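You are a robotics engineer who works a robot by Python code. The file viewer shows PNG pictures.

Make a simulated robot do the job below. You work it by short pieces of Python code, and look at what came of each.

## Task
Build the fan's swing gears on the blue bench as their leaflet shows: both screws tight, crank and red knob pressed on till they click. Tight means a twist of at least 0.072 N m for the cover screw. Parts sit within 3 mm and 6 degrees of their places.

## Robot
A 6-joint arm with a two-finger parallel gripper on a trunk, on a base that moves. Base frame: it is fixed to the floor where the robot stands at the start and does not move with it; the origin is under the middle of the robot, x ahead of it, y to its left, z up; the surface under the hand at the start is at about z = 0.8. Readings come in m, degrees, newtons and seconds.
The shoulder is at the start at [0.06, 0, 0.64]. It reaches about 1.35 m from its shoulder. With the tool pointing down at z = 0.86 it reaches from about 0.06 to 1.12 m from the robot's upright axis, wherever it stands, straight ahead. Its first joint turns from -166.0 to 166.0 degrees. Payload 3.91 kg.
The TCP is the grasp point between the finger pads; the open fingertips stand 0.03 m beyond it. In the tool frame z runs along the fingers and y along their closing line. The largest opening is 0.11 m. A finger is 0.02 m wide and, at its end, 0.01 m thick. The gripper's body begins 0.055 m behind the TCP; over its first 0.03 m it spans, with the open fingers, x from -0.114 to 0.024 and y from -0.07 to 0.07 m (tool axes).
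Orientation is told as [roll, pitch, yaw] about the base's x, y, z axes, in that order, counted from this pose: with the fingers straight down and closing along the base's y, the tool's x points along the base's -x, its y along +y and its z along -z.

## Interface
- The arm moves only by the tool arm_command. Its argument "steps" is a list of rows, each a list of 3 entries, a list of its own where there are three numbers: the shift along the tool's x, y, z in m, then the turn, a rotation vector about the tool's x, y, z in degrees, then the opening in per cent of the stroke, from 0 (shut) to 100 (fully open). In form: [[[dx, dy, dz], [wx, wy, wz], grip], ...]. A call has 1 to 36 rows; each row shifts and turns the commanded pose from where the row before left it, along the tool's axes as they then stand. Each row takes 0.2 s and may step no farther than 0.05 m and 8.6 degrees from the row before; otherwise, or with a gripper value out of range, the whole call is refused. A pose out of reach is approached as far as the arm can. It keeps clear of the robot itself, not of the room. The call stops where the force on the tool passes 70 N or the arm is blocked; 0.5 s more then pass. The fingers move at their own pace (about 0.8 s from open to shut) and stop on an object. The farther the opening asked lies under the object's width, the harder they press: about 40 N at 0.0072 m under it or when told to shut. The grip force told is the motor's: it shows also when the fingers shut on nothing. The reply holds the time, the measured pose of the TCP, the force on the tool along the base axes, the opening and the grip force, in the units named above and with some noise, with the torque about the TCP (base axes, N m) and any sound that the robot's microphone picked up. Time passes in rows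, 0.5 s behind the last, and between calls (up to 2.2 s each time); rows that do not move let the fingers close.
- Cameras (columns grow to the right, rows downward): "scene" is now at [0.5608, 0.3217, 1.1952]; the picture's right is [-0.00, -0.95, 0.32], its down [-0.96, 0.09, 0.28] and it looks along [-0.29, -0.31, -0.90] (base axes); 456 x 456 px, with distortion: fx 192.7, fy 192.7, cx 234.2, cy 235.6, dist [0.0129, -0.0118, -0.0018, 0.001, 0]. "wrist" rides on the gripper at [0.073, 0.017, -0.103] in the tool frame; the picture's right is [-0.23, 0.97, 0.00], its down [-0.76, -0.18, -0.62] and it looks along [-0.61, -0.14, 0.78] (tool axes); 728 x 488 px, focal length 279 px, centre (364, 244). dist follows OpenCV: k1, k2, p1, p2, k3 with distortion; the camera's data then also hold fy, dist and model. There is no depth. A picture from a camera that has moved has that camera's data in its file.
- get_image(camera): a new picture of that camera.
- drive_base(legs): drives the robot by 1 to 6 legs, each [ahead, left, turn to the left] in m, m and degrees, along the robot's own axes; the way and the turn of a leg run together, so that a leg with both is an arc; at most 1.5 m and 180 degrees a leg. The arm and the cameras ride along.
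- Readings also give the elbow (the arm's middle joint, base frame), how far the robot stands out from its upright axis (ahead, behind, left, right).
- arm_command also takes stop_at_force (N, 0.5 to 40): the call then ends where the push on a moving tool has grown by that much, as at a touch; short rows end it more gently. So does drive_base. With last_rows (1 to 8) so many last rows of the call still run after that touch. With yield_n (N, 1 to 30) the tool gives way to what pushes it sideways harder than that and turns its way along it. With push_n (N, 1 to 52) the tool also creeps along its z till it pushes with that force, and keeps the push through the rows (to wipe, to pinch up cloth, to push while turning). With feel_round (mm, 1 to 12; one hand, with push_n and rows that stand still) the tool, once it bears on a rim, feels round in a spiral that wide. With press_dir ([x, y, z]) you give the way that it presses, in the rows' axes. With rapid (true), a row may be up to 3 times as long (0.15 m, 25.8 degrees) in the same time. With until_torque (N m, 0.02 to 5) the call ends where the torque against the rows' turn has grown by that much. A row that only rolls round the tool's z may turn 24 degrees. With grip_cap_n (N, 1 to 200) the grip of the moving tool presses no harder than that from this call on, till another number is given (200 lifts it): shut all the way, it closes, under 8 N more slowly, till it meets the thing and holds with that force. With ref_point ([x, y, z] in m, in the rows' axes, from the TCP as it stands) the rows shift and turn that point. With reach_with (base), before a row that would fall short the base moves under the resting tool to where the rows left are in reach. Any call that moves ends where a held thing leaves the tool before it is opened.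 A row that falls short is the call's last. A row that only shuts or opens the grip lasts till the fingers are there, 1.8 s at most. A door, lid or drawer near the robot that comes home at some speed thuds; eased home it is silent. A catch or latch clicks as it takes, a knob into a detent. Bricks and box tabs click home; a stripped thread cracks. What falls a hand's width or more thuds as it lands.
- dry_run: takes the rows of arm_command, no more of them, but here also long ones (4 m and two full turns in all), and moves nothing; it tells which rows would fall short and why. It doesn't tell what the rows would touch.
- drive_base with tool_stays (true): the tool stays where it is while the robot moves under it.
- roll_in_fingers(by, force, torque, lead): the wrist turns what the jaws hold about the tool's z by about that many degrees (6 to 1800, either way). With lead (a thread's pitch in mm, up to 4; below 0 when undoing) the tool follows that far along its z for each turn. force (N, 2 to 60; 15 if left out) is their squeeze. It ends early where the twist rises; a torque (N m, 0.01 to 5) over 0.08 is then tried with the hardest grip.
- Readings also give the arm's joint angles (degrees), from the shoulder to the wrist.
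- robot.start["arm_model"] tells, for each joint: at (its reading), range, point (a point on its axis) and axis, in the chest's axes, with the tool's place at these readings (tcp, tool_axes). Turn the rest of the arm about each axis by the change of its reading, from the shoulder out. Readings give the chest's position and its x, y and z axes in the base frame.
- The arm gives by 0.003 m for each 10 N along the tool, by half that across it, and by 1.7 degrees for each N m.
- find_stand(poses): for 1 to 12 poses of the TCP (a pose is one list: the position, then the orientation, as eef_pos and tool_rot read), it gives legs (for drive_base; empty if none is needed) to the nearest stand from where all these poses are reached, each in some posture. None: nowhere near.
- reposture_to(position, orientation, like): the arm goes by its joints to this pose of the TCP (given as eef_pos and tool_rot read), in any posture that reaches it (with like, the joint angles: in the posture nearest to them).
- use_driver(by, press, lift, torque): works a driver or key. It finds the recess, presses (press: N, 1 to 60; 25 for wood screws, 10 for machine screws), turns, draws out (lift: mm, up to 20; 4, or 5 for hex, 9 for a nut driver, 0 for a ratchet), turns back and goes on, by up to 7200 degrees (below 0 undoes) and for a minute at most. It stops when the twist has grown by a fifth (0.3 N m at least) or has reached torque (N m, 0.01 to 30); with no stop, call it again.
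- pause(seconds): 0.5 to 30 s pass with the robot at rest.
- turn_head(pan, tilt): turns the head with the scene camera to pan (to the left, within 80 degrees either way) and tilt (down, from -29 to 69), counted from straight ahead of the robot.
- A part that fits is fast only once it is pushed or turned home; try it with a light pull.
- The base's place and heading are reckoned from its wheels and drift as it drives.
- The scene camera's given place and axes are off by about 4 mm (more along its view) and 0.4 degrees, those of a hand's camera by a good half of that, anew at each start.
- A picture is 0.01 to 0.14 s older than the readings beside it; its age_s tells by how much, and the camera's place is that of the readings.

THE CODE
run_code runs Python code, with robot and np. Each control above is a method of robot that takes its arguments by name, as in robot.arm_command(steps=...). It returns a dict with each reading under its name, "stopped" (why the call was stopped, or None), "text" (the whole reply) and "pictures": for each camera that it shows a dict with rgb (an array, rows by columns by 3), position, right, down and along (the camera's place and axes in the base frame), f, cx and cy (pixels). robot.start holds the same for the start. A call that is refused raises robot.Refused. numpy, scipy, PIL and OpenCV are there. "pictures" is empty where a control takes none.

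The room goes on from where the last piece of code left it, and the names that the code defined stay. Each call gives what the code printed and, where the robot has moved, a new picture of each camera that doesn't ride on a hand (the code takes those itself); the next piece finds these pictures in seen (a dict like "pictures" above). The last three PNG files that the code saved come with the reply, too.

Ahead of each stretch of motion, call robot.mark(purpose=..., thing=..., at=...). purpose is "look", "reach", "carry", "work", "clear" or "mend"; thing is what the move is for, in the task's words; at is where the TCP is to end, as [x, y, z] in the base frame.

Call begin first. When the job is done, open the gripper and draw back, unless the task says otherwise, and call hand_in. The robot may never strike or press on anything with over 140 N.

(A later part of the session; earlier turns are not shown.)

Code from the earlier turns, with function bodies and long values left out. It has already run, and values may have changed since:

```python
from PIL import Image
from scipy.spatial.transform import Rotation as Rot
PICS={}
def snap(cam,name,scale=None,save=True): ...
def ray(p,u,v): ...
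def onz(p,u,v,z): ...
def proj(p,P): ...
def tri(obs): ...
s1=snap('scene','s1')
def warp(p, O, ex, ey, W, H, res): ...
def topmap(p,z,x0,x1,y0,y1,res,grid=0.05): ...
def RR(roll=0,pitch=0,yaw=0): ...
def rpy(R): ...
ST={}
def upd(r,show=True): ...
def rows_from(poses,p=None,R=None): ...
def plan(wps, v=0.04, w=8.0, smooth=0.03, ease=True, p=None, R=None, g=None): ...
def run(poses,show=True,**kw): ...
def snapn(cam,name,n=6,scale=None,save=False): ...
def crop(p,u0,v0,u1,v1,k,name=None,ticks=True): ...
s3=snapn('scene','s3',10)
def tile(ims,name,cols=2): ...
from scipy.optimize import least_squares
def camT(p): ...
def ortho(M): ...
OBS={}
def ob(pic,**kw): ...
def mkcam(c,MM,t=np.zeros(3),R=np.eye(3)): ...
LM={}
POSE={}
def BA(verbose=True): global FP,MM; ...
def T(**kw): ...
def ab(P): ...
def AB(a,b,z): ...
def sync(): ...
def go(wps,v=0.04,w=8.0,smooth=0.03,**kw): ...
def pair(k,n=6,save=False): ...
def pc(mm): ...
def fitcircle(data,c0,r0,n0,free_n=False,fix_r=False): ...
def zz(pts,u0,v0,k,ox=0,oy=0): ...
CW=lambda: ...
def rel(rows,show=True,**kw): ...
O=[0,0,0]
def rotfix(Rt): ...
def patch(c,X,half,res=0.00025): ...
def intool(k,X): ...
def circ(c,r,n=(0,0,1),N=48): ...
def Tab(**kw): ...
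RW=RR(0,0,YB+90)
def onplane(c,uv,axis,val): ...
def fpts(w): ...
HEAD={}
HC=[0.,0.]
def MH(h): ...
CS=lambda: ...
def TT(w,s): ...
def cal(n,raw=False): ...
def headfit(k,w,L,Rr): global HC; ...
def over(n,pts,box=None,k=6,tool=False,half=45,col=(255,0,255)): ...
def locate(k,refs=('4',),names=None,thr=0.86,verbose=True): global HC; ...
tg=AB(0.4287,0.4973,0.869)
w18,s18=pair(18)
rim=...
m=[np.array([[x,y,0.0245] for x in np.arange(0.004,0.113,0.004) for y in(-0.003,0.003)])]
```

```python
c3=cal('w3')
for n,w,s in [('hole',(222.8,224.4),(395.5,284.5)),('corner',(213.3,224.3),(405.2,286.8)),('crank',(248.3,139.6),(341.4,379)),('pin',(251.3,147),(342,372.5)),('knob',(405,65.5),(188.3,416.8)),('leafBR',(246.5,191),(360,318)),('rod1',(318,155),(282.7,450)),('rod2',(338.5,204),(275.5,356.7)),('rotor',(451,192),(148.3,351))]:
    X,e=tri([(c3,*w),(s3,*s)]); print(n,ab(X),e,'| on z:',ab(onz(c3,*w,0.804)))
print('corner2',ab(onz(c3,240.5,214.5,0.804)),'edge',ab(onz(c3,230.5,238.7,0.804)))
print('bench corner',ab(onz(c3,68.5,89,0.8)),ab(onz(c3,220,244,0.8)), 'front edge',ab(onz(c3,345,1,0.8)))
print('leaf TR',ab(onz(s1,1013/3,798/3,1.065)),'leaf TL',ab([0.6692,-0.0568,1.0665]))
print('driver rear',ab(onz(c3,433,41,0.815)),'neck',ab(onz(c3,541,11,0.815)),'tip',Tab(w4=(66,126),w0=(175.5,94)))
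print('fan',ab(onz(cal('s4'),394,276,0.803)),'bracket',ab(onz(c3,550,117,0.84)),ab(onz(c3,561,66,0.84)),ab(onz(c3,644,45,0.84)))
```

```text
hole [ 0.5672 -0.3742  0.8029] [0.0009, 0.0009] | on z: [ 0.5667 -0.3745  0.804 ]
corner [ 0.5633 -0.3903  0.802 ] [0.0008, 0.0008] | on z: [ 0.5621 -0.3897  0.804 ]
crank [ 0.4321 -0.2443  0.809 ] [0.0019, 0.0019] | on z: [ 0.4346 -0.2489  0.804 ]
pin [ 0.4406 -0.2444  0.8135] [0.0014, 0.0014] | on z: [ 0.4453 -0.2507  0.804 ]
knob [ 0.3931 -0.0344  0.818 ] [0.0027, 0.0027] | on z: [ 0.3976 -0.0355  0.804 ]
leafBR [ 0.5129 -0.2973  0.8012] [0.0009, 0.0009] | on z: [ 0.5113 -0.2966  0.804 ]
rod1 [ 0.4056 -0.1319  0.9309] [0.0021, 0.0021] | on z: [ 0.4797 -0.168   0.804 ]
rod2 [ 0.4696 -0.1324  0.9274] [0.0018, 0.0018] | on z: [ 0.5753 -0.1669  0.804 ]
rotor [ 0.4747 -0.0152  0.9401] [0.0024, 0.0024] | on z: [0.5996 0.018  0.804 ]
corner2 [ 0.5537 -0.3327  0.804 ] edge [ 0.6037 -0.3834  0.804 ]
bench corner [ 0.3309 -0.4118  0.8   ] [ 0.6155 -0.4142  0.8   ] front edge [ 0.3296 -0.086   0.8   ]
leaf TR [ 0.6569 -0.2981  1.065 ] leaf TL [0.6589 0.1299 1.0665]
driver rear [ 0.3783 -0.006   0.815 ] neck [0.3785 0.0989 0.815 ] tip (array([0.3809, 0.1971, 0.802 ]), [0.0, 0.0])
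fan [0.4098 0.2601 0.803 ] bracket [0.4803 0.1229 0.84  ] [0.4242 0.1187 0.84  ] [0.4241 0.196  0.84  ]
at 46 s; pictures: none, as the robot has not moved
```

```python
p0=ST['p'].copy()
robot.mark(purpose='clear',thing='worm shaft',at=(p0+[0,0,0.07]).tolist())
sync()
ps=[(p0-[0,0,0.0004],ST['R'],0),(p0-[0,0,0.0004],ST['R'],pc(16)),(p0+[0,0,0.008],ST['R'],pc(16))]
ps+=plan([(p0+[0,0,0.05],None,pc(30)),(AB(0.425,0.45,0.945),RR(0,0,62),pc(60))],v=0.03,smooth=0.02,p=ps[-1][0],R=ps[-1][1],g=pc(16))
run(ps); print(ST['r']['stands out'])
w20,s20=pair(20,4); locate(20,refs=('4','6','18'),thr=0.8)
m=[np.array([AB(0.4287+d,b,0.829) for b in np.arange(0.385,0.494,0.004) for d in(-0.003,0.003)])]
tile([over('w20',m,half=70,k=5),over('s20',m,half=70,k=5)],'c1')
```

```text
t 48.3 pos [0.533, 0.3135, 0.9423] rot [0.1, -0.4, 61.9] F [0.3, 0.1, 0.0] M [0.01, 0.0, -0.01] w 0.0599 ff 0.1 stopped None J [-33.5, -2.4, 0.0, 106.1, 0.2, 76.0, -28.4]
  | joints allow a turn about the tool's z of: [200.0, -140.0]
[0.617, 0.305, 0.429, 0.305]
locate 20 delta [ 0.17 -0.65  0.29 -0.07 -0.01  0.  ] head [0.31 0.17] n [12, 10] of 26 med 0.27 pose ab [0.4263 0.4477 0.9426] [ 0.06 -0.34 61.9 ]
at 48 s; pictures: scene, c1.png
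```

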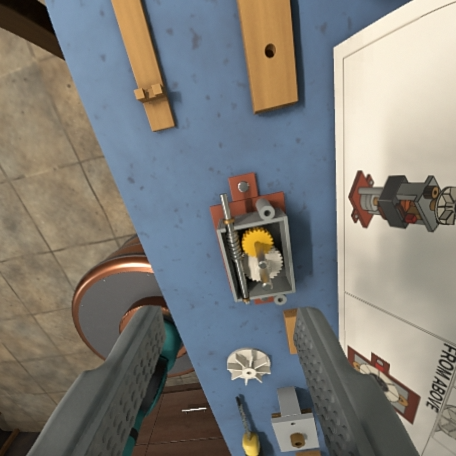

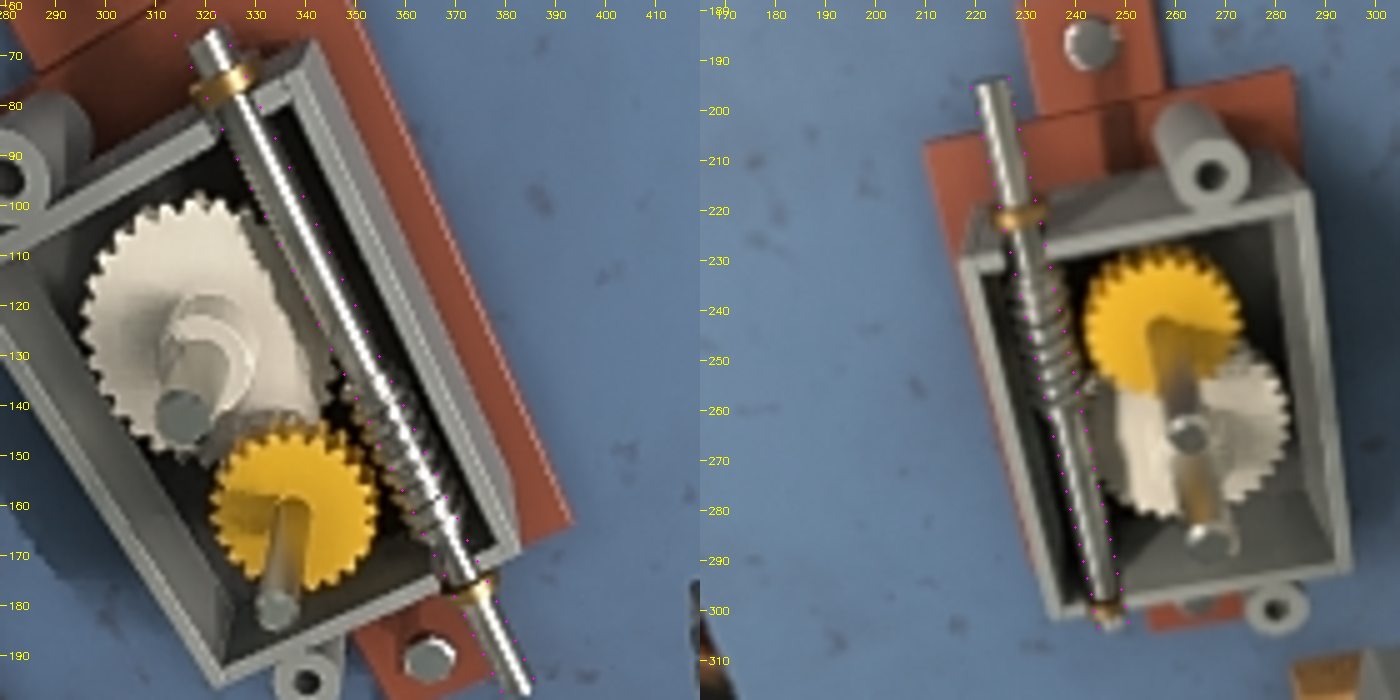

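```python
print('white',Tab(w20=(315.5,142.7),s20=(266.5,286.7)),'yellow',Tab(w20=(334.3,181),s20=(262.5,264.8)))
robot.mark(purpose='reach',thing='green cover',at=AB(0.607,-0.37,0.832).tolist())
sync()
ps=plan([(AB(0.41,0.2,1.02),RR(0,0,36),75),(AB(0.43,-0.2,1.02),RR(0,0,0),90),(AB(0.50,-0.37,1.0),RR(0,0,-12),95),(AB(0.56,-0.378,0.93),RR(0,0,-12),95)],v=0.047,smooth=0.05)
print(len(ps),robot.dry_run(steps=rows_from(ps))['text'])
run(ps); print(ST['r']['stands out'],ST['r']['elbow'])
w21,s21=pair(21,6); 
Image.fromarray(w21['rgb']).resize((1456,976),Image.LANCZOS).save('c1.png'); Image.fromarray(s21['rgb']).resize((912,912),Image.LANCZOS).save('c2.png')
```

```text
white (array([0.4488, 0.4217, 0.8569]), [0.0001, 0.0001]) yellow (array([0.4482, 0.4475, 0.8668]), [0.0001, 0.0001])
21 every row is in reach
t 53.6 pos [0.4336, -0.5164, 0.9328] rot [0.0, 0.0, -11.9] F [0.5, -0.1, -0.1] M [-0.03, 0.01, -0.01] w 0.1036 ff 0.0 stopped None J [54.2, 4.5, 0.0, 99.5, 0.0, 75.9, -42.4]
  | joints allow a turn about the tool's z of: [210.0, -130.0]
[0.552, 0.305, 0.305, 0.585] [0.112, -0.0759, 1.2247]
at 54 s; pictures: scene, c1.png, c2.png
```

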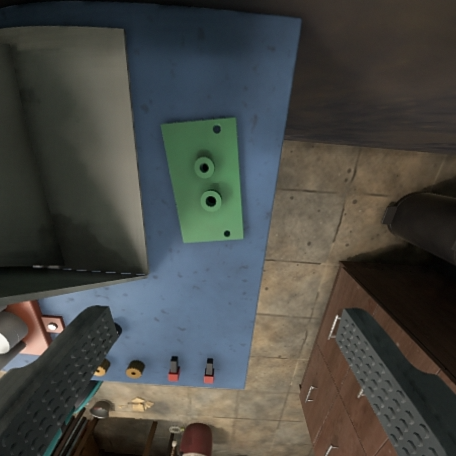

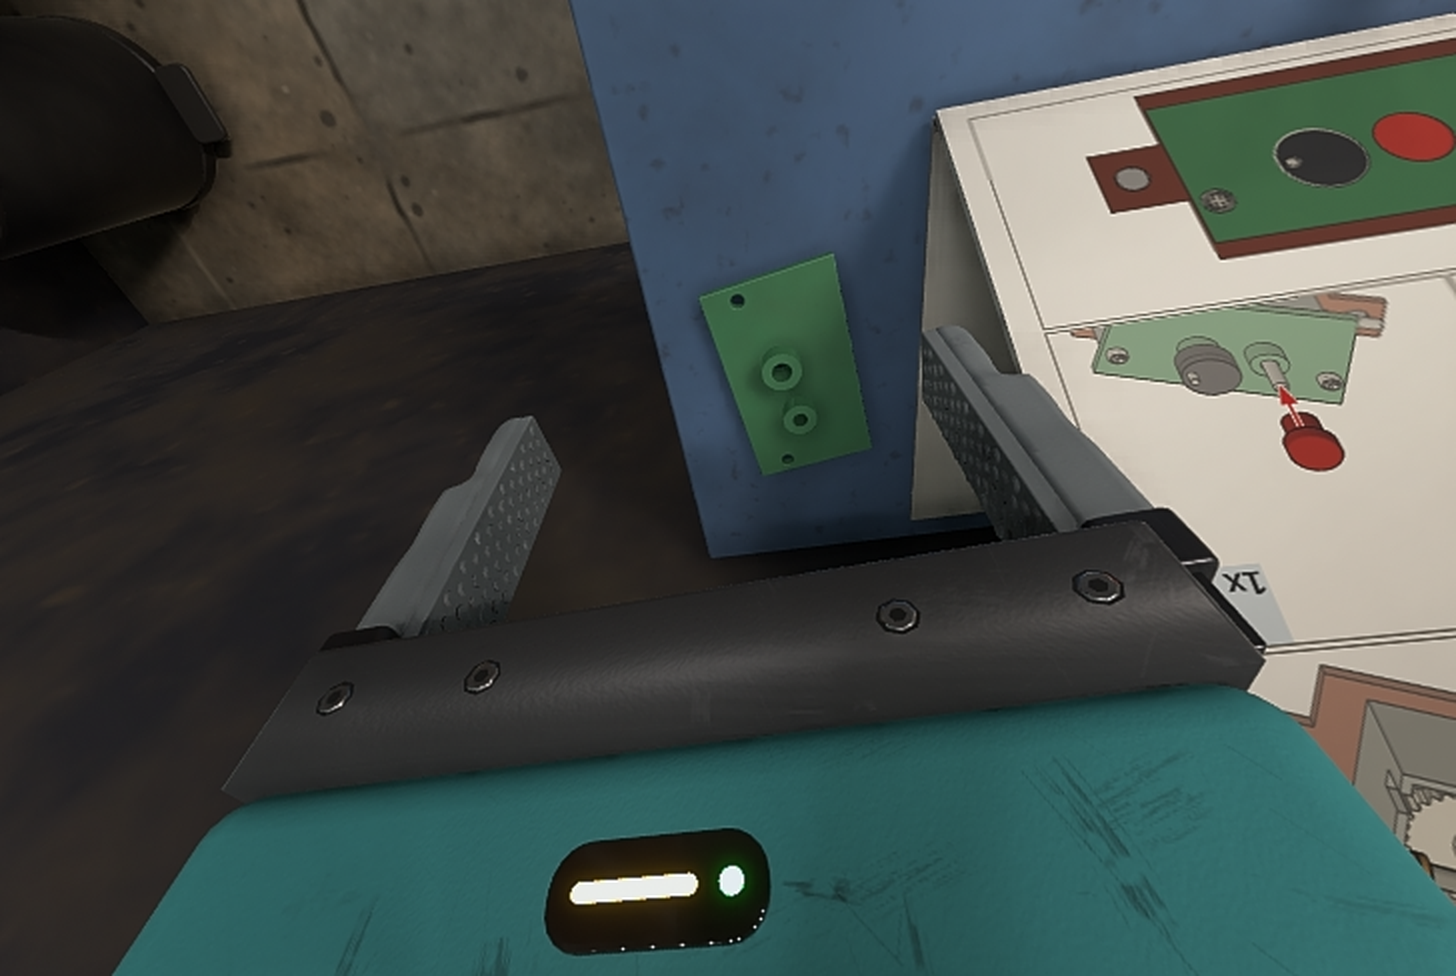

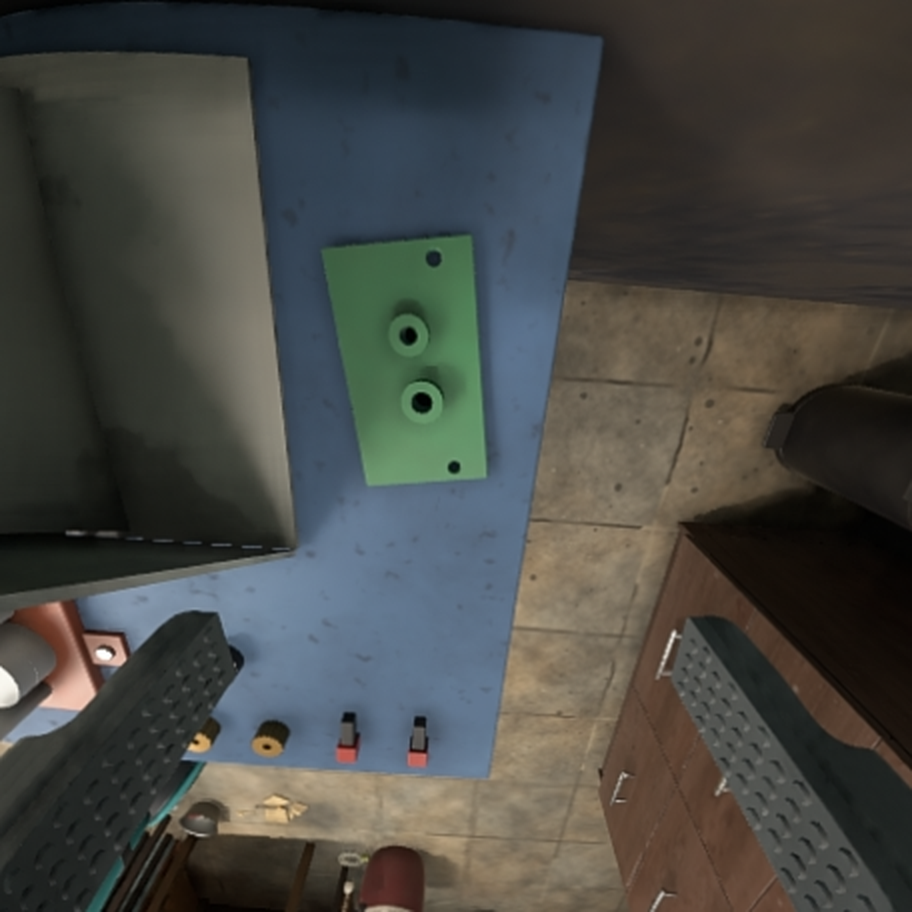

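```python
Image.fromarray(np.hstack([crop(w21,342,115,442,250,7),crop(s21,152,112,252,247,7)])).save('c1.png')
```

```text
at 54 s; pictures: c1.png
```

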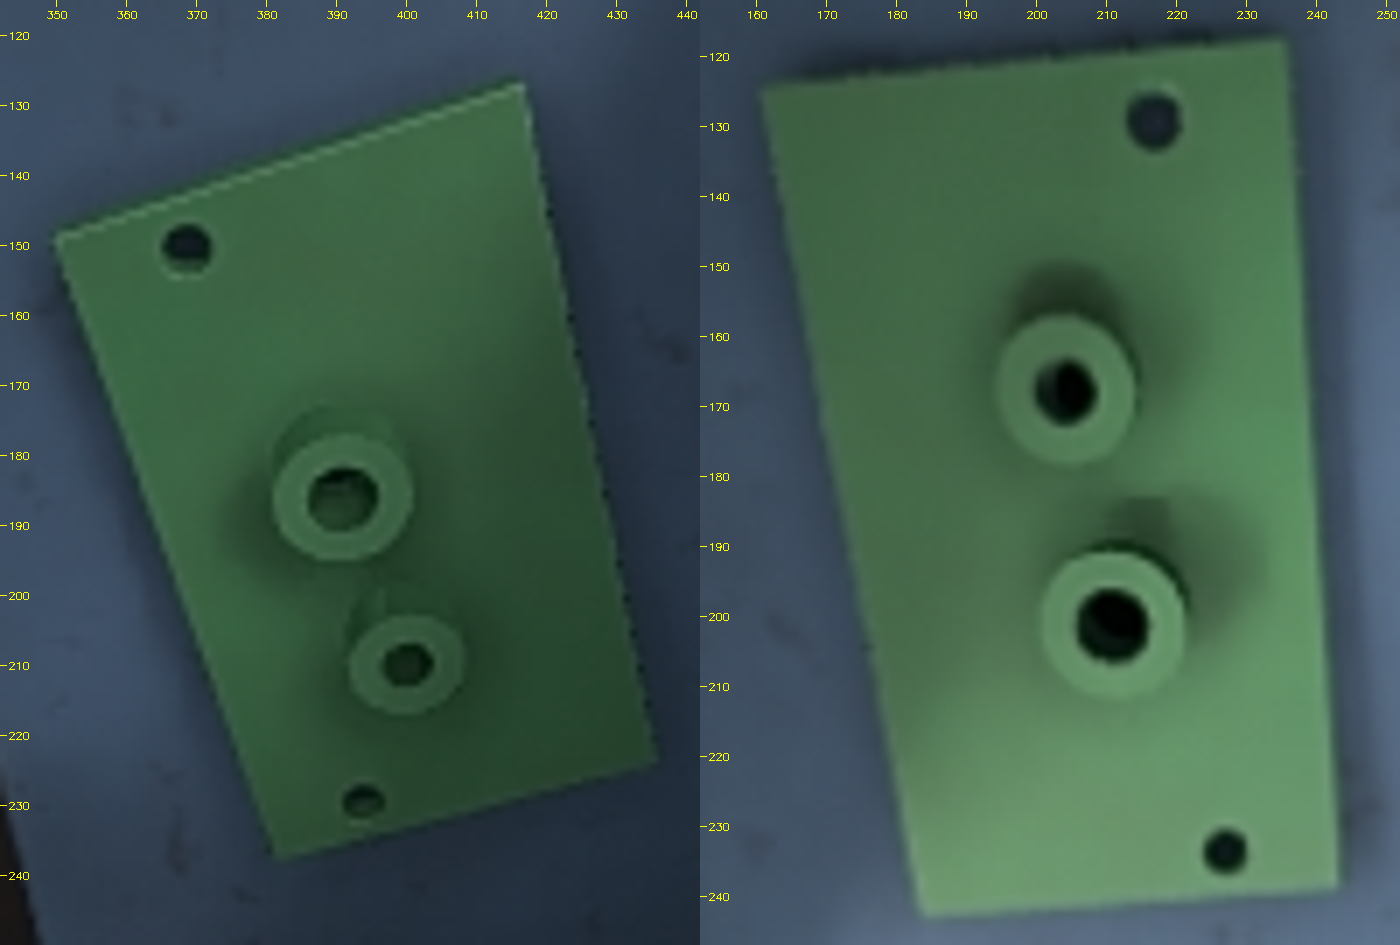

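```python
def stereo(k,F,fing=None,verbose=True):
    # F: name -> (wrist uv, scene uv); refits the head's play, returns tool-frame points
    global HC
    h0=np.array(HC)
    def res(h):
        cs=mkcam('s',MH(h)); out=[]
        for w,s in F.values():
            o1,d1=ray(CW(),*w);o2,d2=ray(cs,*s);n=np.cross(d1,d2);out.append((o2-o1)@n/np.linalg.norm(n)/0.0003)
        if fing: out+=list((proj(cs,fpts(fing[0])[[1,0]])-np.array(fing[1:])).ravel()/0.4)
        return np.r_[out,(h-h0)/np.array([0.5,0.1])]
    s=least_squares(res,h0+1e-3); HC=HEAD[str(k)]=list(s.x)
    out={n:TT(*v) for n,v in F.items()}
    if verbose: print('head',s.x.round(2),'gaps',[v[1][0] for v in out.values()])
    return {n:v[0] for n,v in out.items()}
def world(k,X):
    k=str(k); t,R=POSE.get(k,(PICS['w'+k]['tcp'],PICS['w'+k]['R'])); return t+R@X
CV=stereo(21,dict(nr=((349.6,148.7),(243.4,238.8)),nl=((416.8,127),(183.4,243)),fl=((436,223.8),(160.4,124.4)),fr=((381.7,238.2),(235.7,117.4)),sn=((368.8,151),(227,233.6)),sf=((393.9,229.5),(216.7,129)),big=((391,186.3),(211,201.5)),small=((400.2,209.9),(204.3,167.9))),fing=(0.1036,(109.3,306.3),(344.7,308.3)))
CVW={n:world(21,X) for n,X in CV.items()}
for n in CV: print(n,CV[n],ab(CVW[n]))
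d=CVW['fl']+CVW['fr']-CVW['nl']-CVW['nr']; print('yaw',np.degrees(np.arctan2(d[1],d[0])),'len',np.linalg.norm(d)/2,'width',np.linalg.norm(CV['nr']-CV['nl']),np.linalg.norm(CV['fr']-CV['fl']))
print('leaf BR',Tab(w21=(467.5,55.5),s21=(147,276)),'stand back',Tab(w21=(456,260),s21=(124,29)),'bench corner',Tab(w21=(355.5,279),s21=(301,18.5)))
for uv in [(110.5,395),(634,331)]: print('rail',onplane(CW(),uv,0,0.024))
for uv in [(157,327),(572,260)]: print('rail low',onplane(CW(),uv,2,-0.055))
for uv in [(58,487),(727,482),(108,410),(645,360)]: print('teal',onplane(CW(),uv,0,0.028))
```

```text
head [0.02 0.04] gaps [0.0001, 0.0001, 0.0001, 0.0, 0.0001, 0.0001, 0.0, 0.0]
nr [-0.0018 -0.0118  0.1271] [ 0.5618 -0.3885  0.8057]
nl [0.0027 0.0444 0.1266] [ 0.5533 -0.3328  0.8062]
fl [-0.0941  0.0524  0.1267] [ 0.6492 -0.3179  0.8061]
fr [-0.0987 -0.0037  0.1261] [ 0.6579 -0.3735  0.8067]
sn [-0.0072  0.0034  0.1265] [ 0.566  -0.373   0.8063]
sf [-0.0913  0.0104  0.1268] [ 0.6495 -0.3599  0.806 ]
big [-0.0385  0.0158  0.1175] [ 0.5965 -0.3583  0.8153]
small [-0.0642  0.02    0.1178] [ 0.6217 -0.3524  0.815 ]
yaw -7.1422411836979265 len 0.09719468612104507 width 0.05635340162140206 0.056307536724058756
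leaf BR (array([ 0.5121, -0.2951,  0.804 ]), [0.0009, 0.0009]) stand back (array([ 0.7035, -0.2958,  0.8039]), [0.0003, 0.0003]) bench corner (array([ 0.718 , -0.4117,  0.801 ]), [0.0003, 0.0003])
rail [ 0.024  -0.0531 -0.0747]
rail [ 0.024   0.0538 -0.0749]
rail low [ 0.0221 -0.0556 -0.055 ]
rail low [ 0.0223  0.0551 -0.055 ]
teal [ 0.028  -0.0454 -0.0918]
teal [ 0.028   0.0475 -0.0955]
teal [ 0.028  -0.0456 -0.08  ]
teal [ 0.028   0.0493 -0.0817]
at 54 s; pictures: none, as the robot has not moved
```

```python
RC=RR(0,0,-7.1); cc=(CVW['nr']+CVW['nl']+CVW['fr']+CVW['fl'])/4
G=cc-0.0125*RC[:,1]; G[2]=0.846; print(ab(G))
go([(AB(0.595,-0.374,0.895),RR(0,0,-9),pc(92)),(G+[0,0,0.012],RC,pc(89)),(G,RC,pc(89))],v=0.02,smooth=0.015)
w22,s22=pair(22,6)
m=[np.array(list(CVW.values()))]
tile([over('w22',m,box=(300,80,480,290),k=4),over('s22',m,box=(110,170,290,380),k=4)],'c1')
print({n:(proj(cal('w22'),X)[0].round(1),proj(cal('s22'),X)[0].round(1)) for n,X in CVW.items()})
```

```text
[ 0.6075 -0.3655  0.846 ]
t 55.6 pos [0.485, -0.5197, 0.8441] rot [0.2, 0.4, -7.1] F [0.8, 0.1, 0.3] M [0.01, -0.03, 0.01] w 0.0884 ff 0.1 stopped None J [50.8, 9.6, 0.0, 102.7, 0.0, 67.8, -43.7]
  | joints allow a turn about the tool's z of: [210.0, -120.0]
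{'nr': (array([306.8, 109.3]), array([252.7, 375. ])), 'nl': (array([427.7,  78. ]), array([159.5, 374.1])), 'fl': (array([441.4, 246.1]), array([126., 221.])), 'fr': (array([357.3, 261.8]), array([262.7, 222.8])), 'sn': (array([340.7, 116.6]), array([228.3, 368.5])), 'sf': (array([376.7, 250.2]), array([226.9, 236. ])), 'big': (array([375.5, 181.8]), array([206.8, 342.8])), 'small': (array([388.2, 221.8]), array([199.4, 299.5]))}
at 56 s; pictures: scene, c1.png
```

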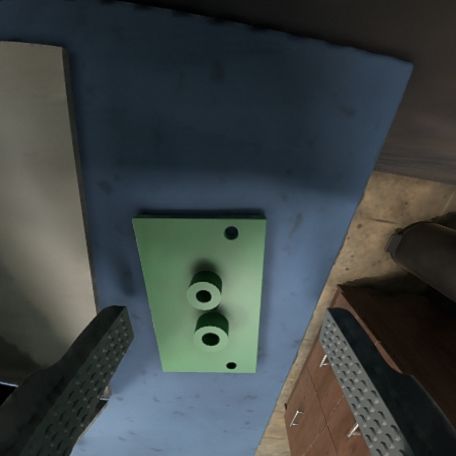

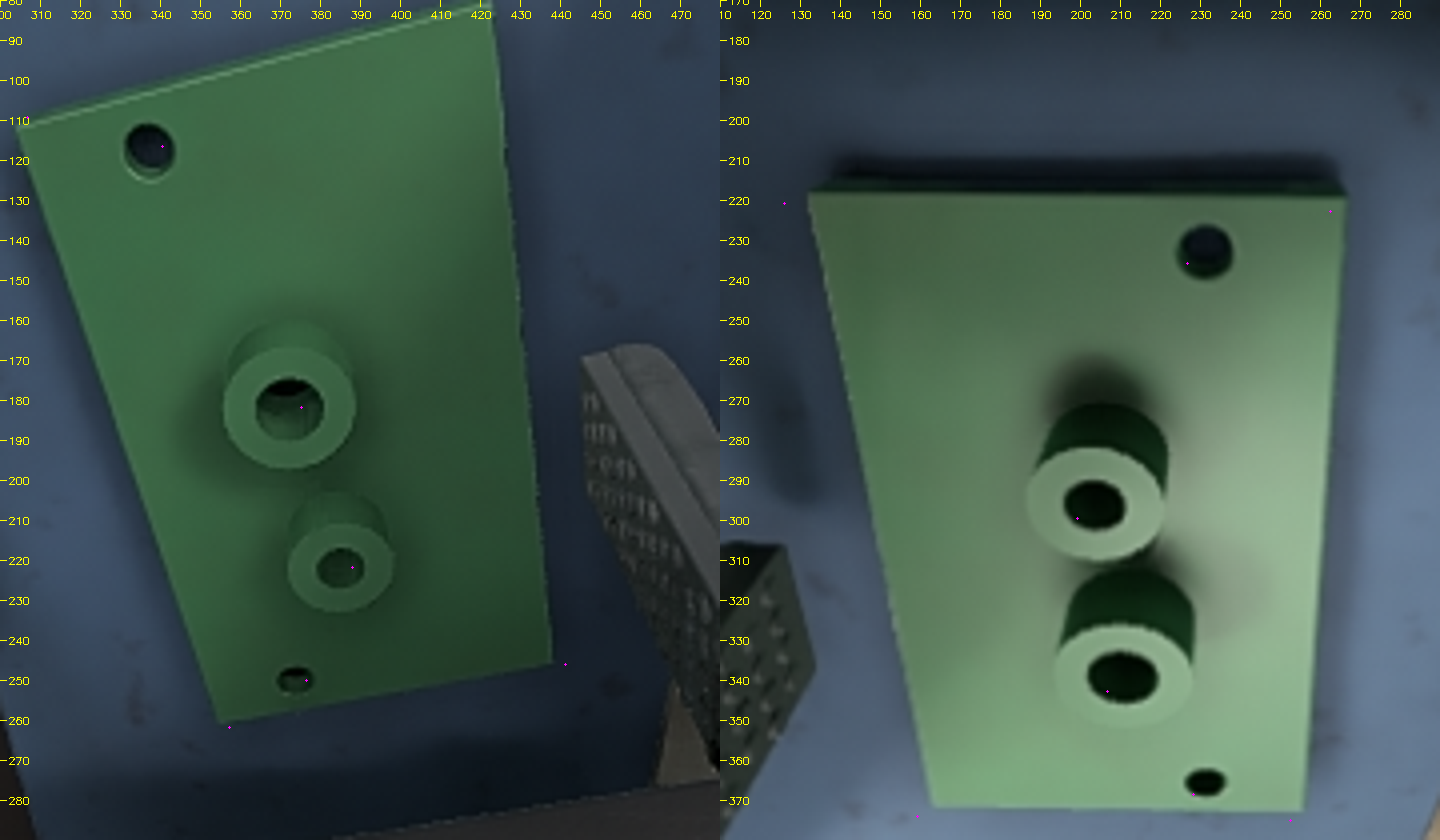

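```python
CV=stereo(22,dict(nr=((304,111.8),(256.2,373)),fl=((438,245.5),(131.8,217.8)),fr=((355,260.6),(266.8,219.3)),sn=((337.7,118.2),(231.3,365.6)),sf=((373.9,250),(231.3,233)),big=((372.4,182.2),(210.7,339.3)),small=((385.2,221.8),(203.6,296))),fing=(0.0884,(126.3,306.2),(327.2,308.2)))
for n in CV: print(n,CV[n])
print('far edge bottom',onplane(CS(),(200,214.6),0,CV['fl'][0]/2+CV['fr'][0]/2))
print('bench edge',[onplane(CS(),uv,2,0.043) for uv in[(412.5,64),(300,343),(254,455)]])
print('dia big',np.linalg.norm(onplane(CS(),(201.7,339),2,CV['big'][2])-onplane(CS(),(219.8,339.5),2,CV['big'][2])),'small',np.linalg.norm(onplane(CS(),(195.6,295.5),2,CV['big'][2])-onplane(CS(),(211.6,296.5),2,CV['big'][2])),'screw',np.linalg.norm(onplane(CS(),(224.2,233),2,CV['sf'][2])-onplane(CS(),(238.4,233),2,CV['sf'][2])))
```

```text
head [0.06 0.03] gaps [0.0001, 0.0002, 0.0, 0.0001, 0.0001, 0.0001, 0.0001]
nr [ 0.0495 -0.0171  0.0395]
fl [-0.0478  0.0395  0.0397]
fr [-0.0477 -0.017   0.0395]
sn [ 0.0431 -0.0022  0.0394]
sf [-0.0415 -0.0023  0.0394]
big [0.0109 0.0077 0.0304]
small [-0.0151  0.0097  0.0306]
far edge bottom [-0.0478  0.012   0.0458]
bench edge [array([-0.1008, -0.0625,  0.043 ]), array([ 0.0281, -0.0419,  0.043 ]), array([ 0.1619, -0.021 ,  0.043 ])]
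dia big 0.008853174448838735 small 0.007019880422216171 screw 0.006122764214623896
at 56 s; pictures: none, as the robot has not moved
```

```python
rel([([0.0008,0.0015,0.005],O,pc(84)),([0,0,0.004],O,pc(84))]+[([0,0,0.0015],O,pc(84))]*6,stop_at_force=3.5)
```

```text
t 57.8 pos [0.4838, -0.5164, 0.8309] rot [0.1, 0.4, -7.1] F [0.1, 0.4, 1.2] M [-0.1, -0.04, 0.01] w 0.0841 ff 0.1 stopped stopped in row 8: the force on the tool changed by as much as was asked; the commanded pose now lies on the row's line, as far along as the tool got J [50.6, 9.8, 0.0, 104.0, -0.1, 66.3, -43.5]
  | joints allow a turn about the tool's z of: [210.0, -130.0]
  | stopped in row 8: the force on the tool changed by as much as was asked; the commanded pose now lies on the row's line, as far along as the tool got
at 58 s; pictures: scene
```

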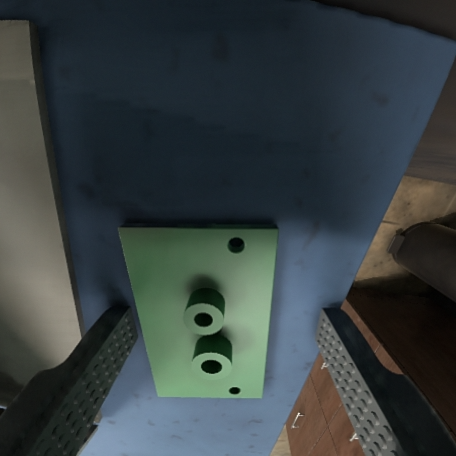

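```python
rel([([0,0,-0.001],O,pc(84)),(O,O,pc(74)),(O,O,pc(64)),(O,O,0)],grip_cap_n=25)
w23,s23=pair(23,6)
sh=np.array([-0.0008,-0.0112,-0.0125])
m=[np.array(list(CV.values()))+sh]
tile([over('w23',m,tool=True,box=(255,80,455,290),k=4),over('s23',m,tool=True,box=(130,200,330,410),k=4)],'c1')
```

```text
t 59.5 pos [0.4852, -0.5171, 0.8306] rot [0.1, 0.0, -7.0] F [0.7, -0.1, 0.0] M [-0.03, -0.01, 0.06] w 0.0563 ff 17.4 stopped None J [50.7, 9.7, 0.0, 104.0, 0.1, 66.2, -43.7]
  | mean force: [0.21, -0.06, 0.36]
  | joints allow a turn about the tool's z of: [210.0, -130.0]
at 59 s; pictures: scene, c1.png
```

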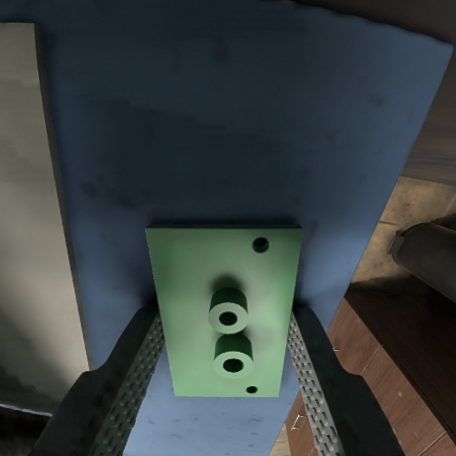

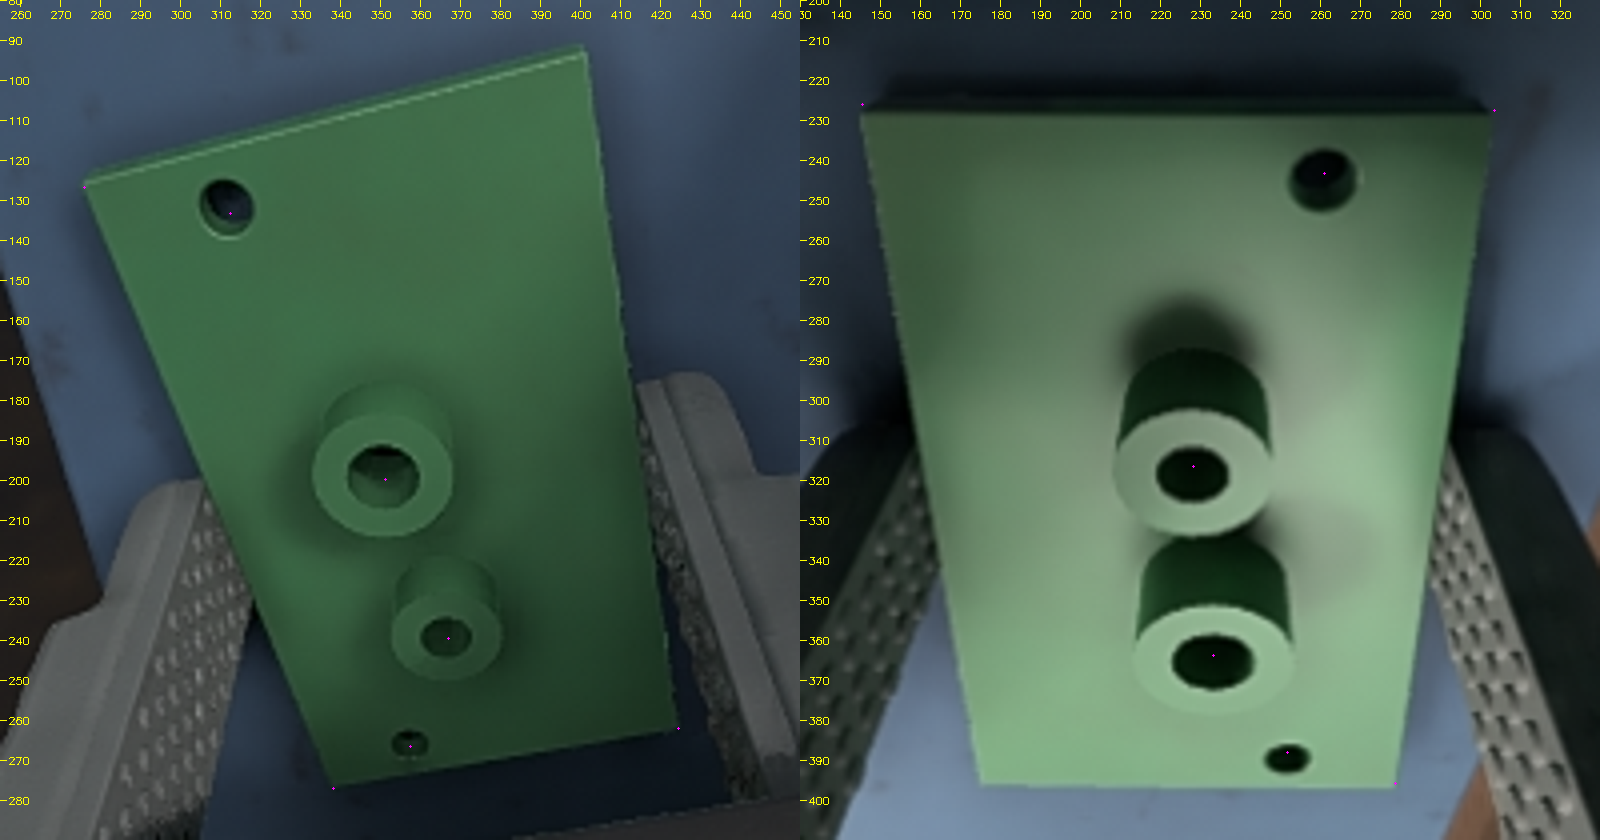

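```python
tg=AB(0.4462,0.4318,0.906)
robot.mark(purpose='carry',thing='green cover',at=AB(0.4462,0.4318,0.866).tolist())
p0=ST['p'].copy(); sync()
ps=[(p0+[0,0,0.004],ST['R'],0),(p0+AB(0,-0.001,0.016),ST['R'],0)]
ps+=plan([(AB(0.59,-0.372,0.875),None,0),(AB(0.49,-0.37,0.99),None,0),(AB(0.43,-0.22,1.025),RR(0,0,5),0),(AB(0.42,0.14,1.02),RR(0,0,42),0),(tg+[0,0,0.035],RW,0),(tg,RW,0)],v=0.044,smooth=0.03,p=ps[-1][0],R=ps[-1][1])
print(len(ps),robot.dry_run(steps=rows_from(ps))['text'])
run(ps)
w24,s24=pair(24,6); locate(24,refs=('4','6','18','20'),thr=0.8)
sh=np.array([-0.0001,-0.0113,-0.0128])
m=[np.array(list(CV.values()))+sh]
tile([over('w24',m,tool=True,box=(235,40,475,290),k=3),over('s24',m,tool=True,box=(110,160,350,410),k=3)],'c1')
```

```text
27 every row is in reach
t 66.0 pos [0.5485, 0.2917, 0.9057] rot [0.1, 0.0, 73.8] F [-0.1, 0.2, -0.4] M [0.03, -0.01, 0.0] w 0.0563 ff 23.5 stopped None J [-31.0, -1.5, 0.0, 108.9, 0.0, 72.5, -42.9]
  | joints allow a turn about the tool's z of: [210.0, -130.0]
locate 24 delta [-0.28  0.83  1.14  0.03 -0.01  0.1 ] head [0.45 0.13] n [4, 5] of 11 med 0.23 pose ab [0.4463 0.4323 0.9068] [ 0.09 -0.03 73.9 ]
at 66 s; pictures: scene, c1.png
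```

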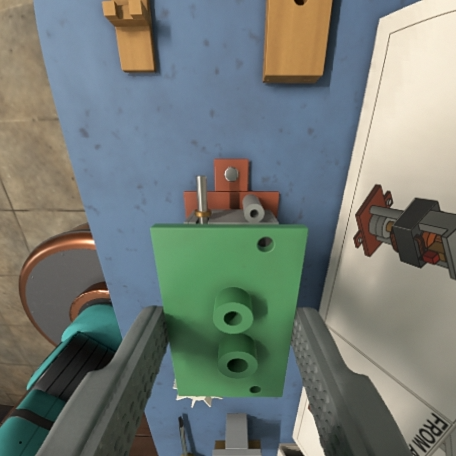

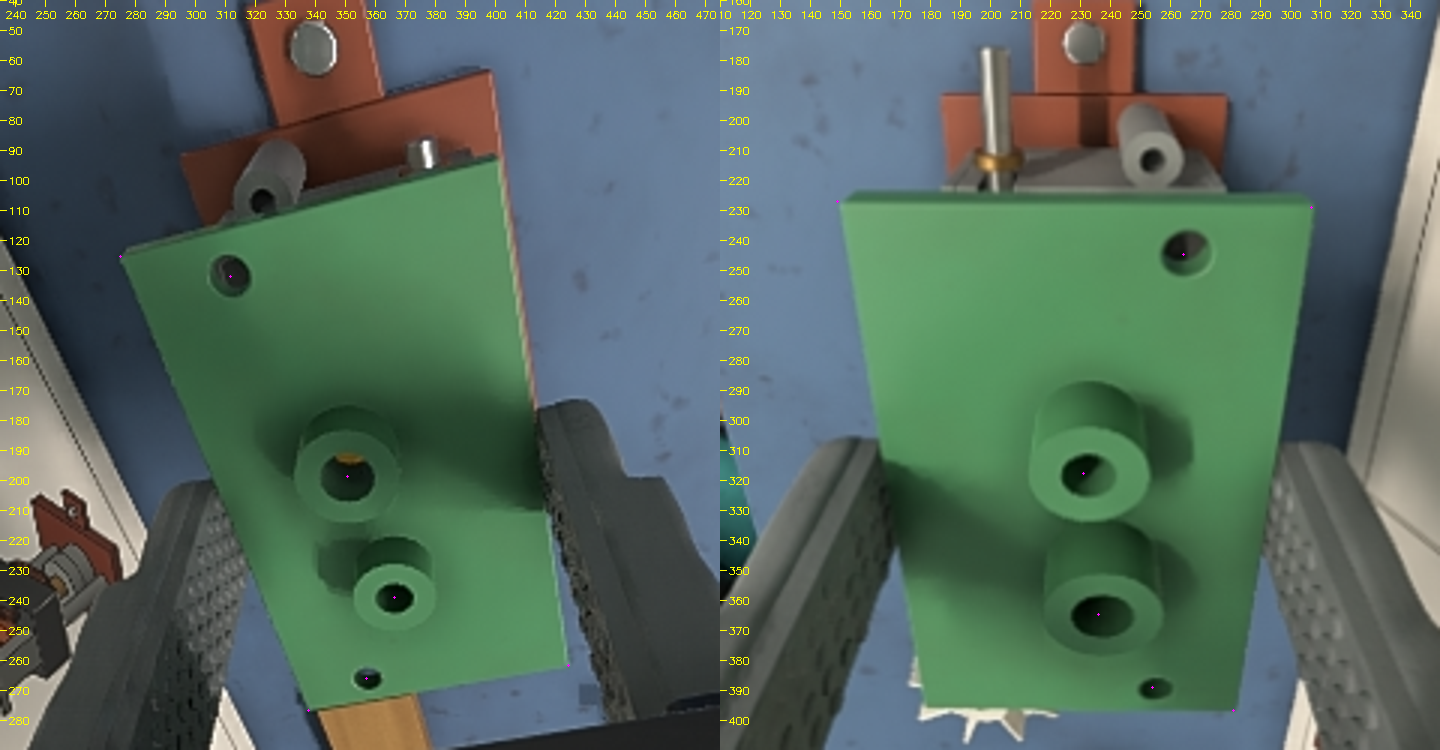

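```python
def repose(k,verbose=True):
    k=str(k); t0,R0_=PICS['w'+k]['tcp'],PICS['w'+k]['R']; M=MH(HEAD[k])
    f=[(n[0],nm,np.array(uv)) for nm in OBS for n,uv in OBS[nm].items() if n[1:]==k]
    un=lambda x:(t0+x[:3]*1e-3,Rot.from_rotvec(x[3:6],degrees=True).as_matrix()@R0_)
    def res(x):
        cams={c:mkcam(c,M,*un(x)) for c in 'ws'}
        return np.concatenate([(proj(cams[c],LM[nm])[0]-uv)/0.3 for c,nm,uv in f]+[x[:3]/2,x[3:6]/0.12])
    s=least_squares(res,np.zeros(6),loss='soft_l1'); POSE[k]=un(s.x)
    if verbose: print('repose',k,ab(POSE[k][0]),rpy(POSE[k][1]).round(2),'rms',(np.sqrt(np.mean(s.fun[:-6]**2))*0.3).round(2),[c+':'+nm for c,nm,uv in f])
CV=stereo(24,dict(fl=((424.2,262),(150,226.8)),fr=((338,276.8),(308,228)),sn=((311.5,132),(255.4,389.3)),sf=((357.2,266.2),(265.8,244.2)),big=((350.7,199),(237.5,365.2)),small=((366.3,239.2),(232.9,318.2))))
ob('w24',bR=(322.3,107),boR=(339.3,56.7),pFR=(398.2,63.2)); ob('s24',bL=(254,213),boL=(231.3,174.3))
repose(24)
for n,X in [('big',LM['hB']),('small',LM['hS']),('sn',LM['bR']),('sf',LM['bL']),('big',AB(0.4488,0.4217,0.8569)),('small',AB(0.4482,0.4475,0.8668))]: print(n,CV[n],intool(24,X)-CV[n])
```

```text
head [0.61 0.12] gaps [0.0001, 0.0001, 0.0, 0.0, 0.0001, 0.0]
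repose 24 [0.4465 0.4323 0.9074] [ 0.08 -0.   73.65] rms 0.43 ['w:bR', 's:bL', 'w:boR', 's:boL', 'w:tRF', 'w:tRB', 's:tLF', 's:tLB', 'w:pFR', 's:pFL', 's:gBR']
big [ 0.0108 -0.0037  0.0176] [0.0004 0.0004 0.0777]
small [-0.0152 -0.0018  0.0177] [0.0005 0.0007 0.0779]
sn [ 0.043  -0.0136  0.0267] [0.0005 0.0001 0.0447]
sf [-0.0418 -0.0137  0.0269] [0.0007 0.0008 0.0445]
big [ 0.0108 -0.0037  0.0176] [-0.0002  0.0013  0.033 ]
small [-0.0152 -0.0018  0.0177] [-0.      0.0001  0.023 ]
at 66 s; pictures: none, as the robot has not moved
```

```python
rel([([0.0003,0.0005,0.005],O,0)]+[([0,0,0.004],O,0)]*8+[([0,0,0.002],O,0)]*3,stop_at_force=5)
w25,s25=pair(25,6); locate(25,refs=('24','18','20'),thr=0.8)
for n,X in [('big',LM['hB']),('small',LM['hS']),('sn',LM['bR']),('sf',LM['bL'])]: print(n,intool(25,X)-CV[n])
m=[np.array(list(CV.values()))]
tile([over('w25',m,tool=True,box=(235,40,475,290),k=3),over('s25',m,tool=True,box=(110,160,350,410),k=3)],'c1')
```

```text
t 68.9 pos [0.5491, 0.2923, 0.8678] rot [-0.1, 0.0, 73.9] F [0.4, -1.3, 1.8] M [-0.08, 0.03, 0.0] w 0.0563 ff 23.4 stopped stopped in row 12: the force on the tool changed by as much as was asked; the commanded pose now lies on the row's line, as far along as the tool got J [-30.9, -0.5, 0.0, 112.2, -0.2, 68.1, -42.8]
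  | joints allow a turn about the tool's z of: [210.0, -130.0]
  | stopped in row 12: the force on the tool changed by as much as was asked; the commanded pose now lies on the row's line, as far along as the tool got
locate 25 delta [ 0.17 -0.9   0.03  0.23 -0.04 -0.11] head [0.63 0.18] n [4, 5] of 12 med 0.3 pose ab [0.4477 0.4315 0.8678] [-0.07 -0.23 73.79]
big [-0.0001  0.0018  0.038 ]
small [-0.0001  0.002   0.0384]
sn [-0.0001  0.0016  0.005 ]
sf [0.     0.002  0.0051]
at 69 s; pictures: scene, c1.png
```

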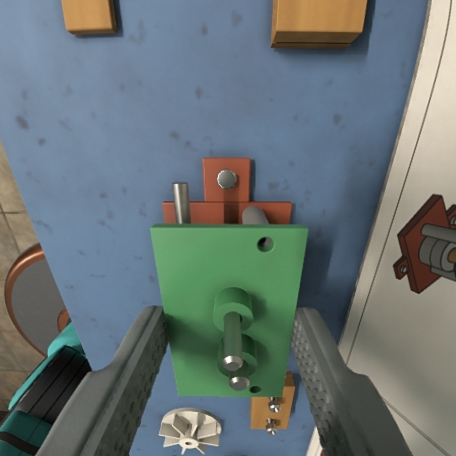

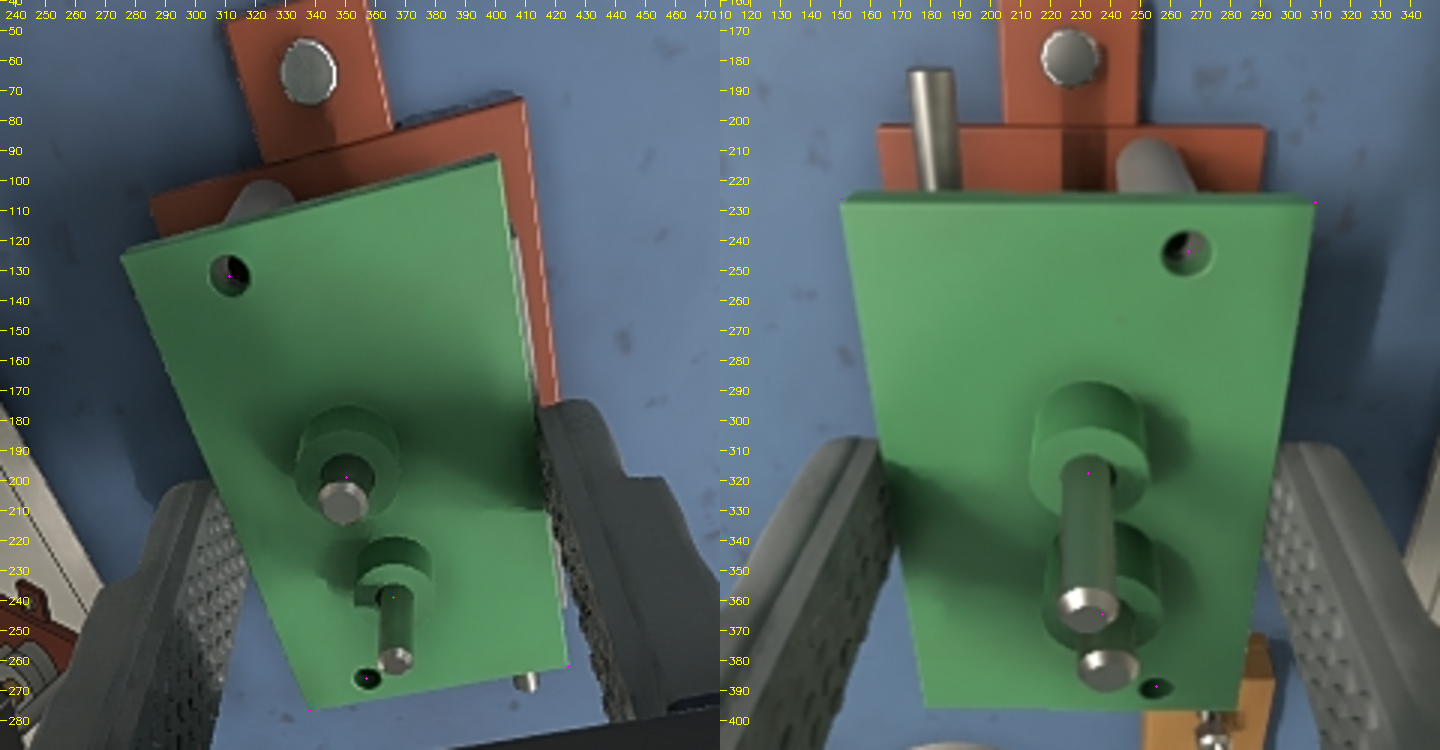

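```python
rel([([0,0.001,0],[0,0,-0.1],0),([0,0.001,0],[0,0,-0.1],0)])
w26,s26=pair(26,6); locate(26,refs=('24','25'),thr=0.8)
for n,X in [('sn',LM['bR']),('sf',LM['bL'])]: print(n,intool(26,X)-CV[n])
m=[circ(intool(26,LM[b]),0.0022,N=16) for b in('bR','bL')]
tile([over('w26',m[:1],tool=True,half=18,k=10),over('s26',m[1:],tool=True,half=18,k=10),over('w26',m[1:],tool=True,half=18,k=10),crop(w26,390,130,426,166,10)],'c1',4)
```

```text
t 69.9 pos [0.5457, 0.2932, 0.8682] rot [0.0, 0.1, 73.9] F [0.1, 0.4, 0.0] M [0.04, -0.02, 0.03] w 0.0563 ff 23.5 stopped None J [-31.2, -0.7, 0.0, 112.3, -0.2, 68.3, -42.6]
  | joints allow a turn about the tool's z of: [210.0, -130.0]
locate 26 delta [ 1.05 -0.58  0.45  0.05  0.02 -0.06] head [0.58 0.17] n [4, 5] of 10 med 0.17 pose ab [0.4449 0.432  0.8686] [ 0.03  0.06 73.84]
sn [ 0.0002 -0.0012  0.006 ]
sf [ 0.0004 -0.0008  0.0057]
at 70 s; pictures: scene, c1.png
```

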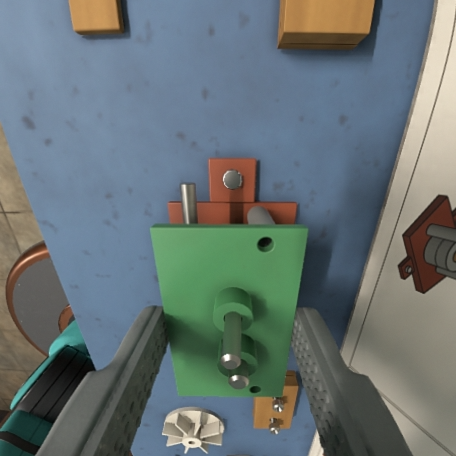

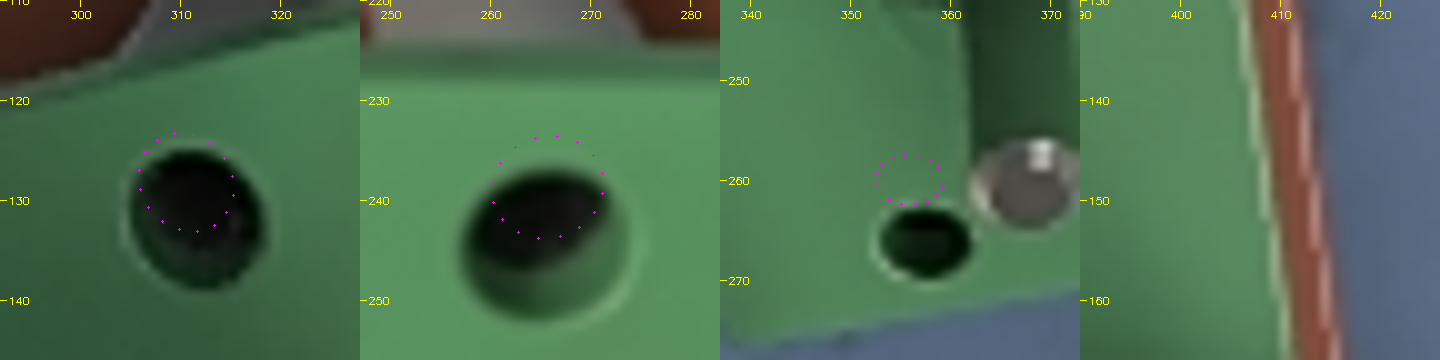

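```python
rel([([0.0002,-0.001,0.0005],O,0)])
w27,s27=pair(27,6); locate(27,refs=('26','25'),thr=0.8)
for n,X in [('sn',LM['bR']),('sf',LM['bL'])]: print(n,intool(27,X)-CV[n])
tile([crop(PICS['s6'],335,205,435,255,7),crop(PICS['s8'],385,215,456,270,7),crop(PICS['w8'],175,215,285,265,7),crop(s25,240,390,310,440,7)],'c1',2)
```

```text
t 70.6 pos [0.5471, 0.2924, 0.8679] rot [0.0, 0.1, 73.9] F [0.3, -0.4, 0.6] M [0.03, 0.03, -0.01] w 0.0563 ff 23.4 stopped None J [-31.0, -0.7, 0.0, 112.4, -0.2, 68.2, -42.8]
  | joints allow a turn about the tool's z of: [210.0, -130.0]
locate 27 delta [-0.06 -0.86  0.39  0.05 -0.03 -0.06] head [0.57 0.16] n [4, 5] of 9 med 0.14 pose ab [0.4455 0.431  0.8683] [-0.02  0.05 73.84]
sn [-0.0007 -0.0006  0.0056]
sf [-0.0006 -0.0002  0.0053]
at 71 s; pictures: scene, c1.png
```

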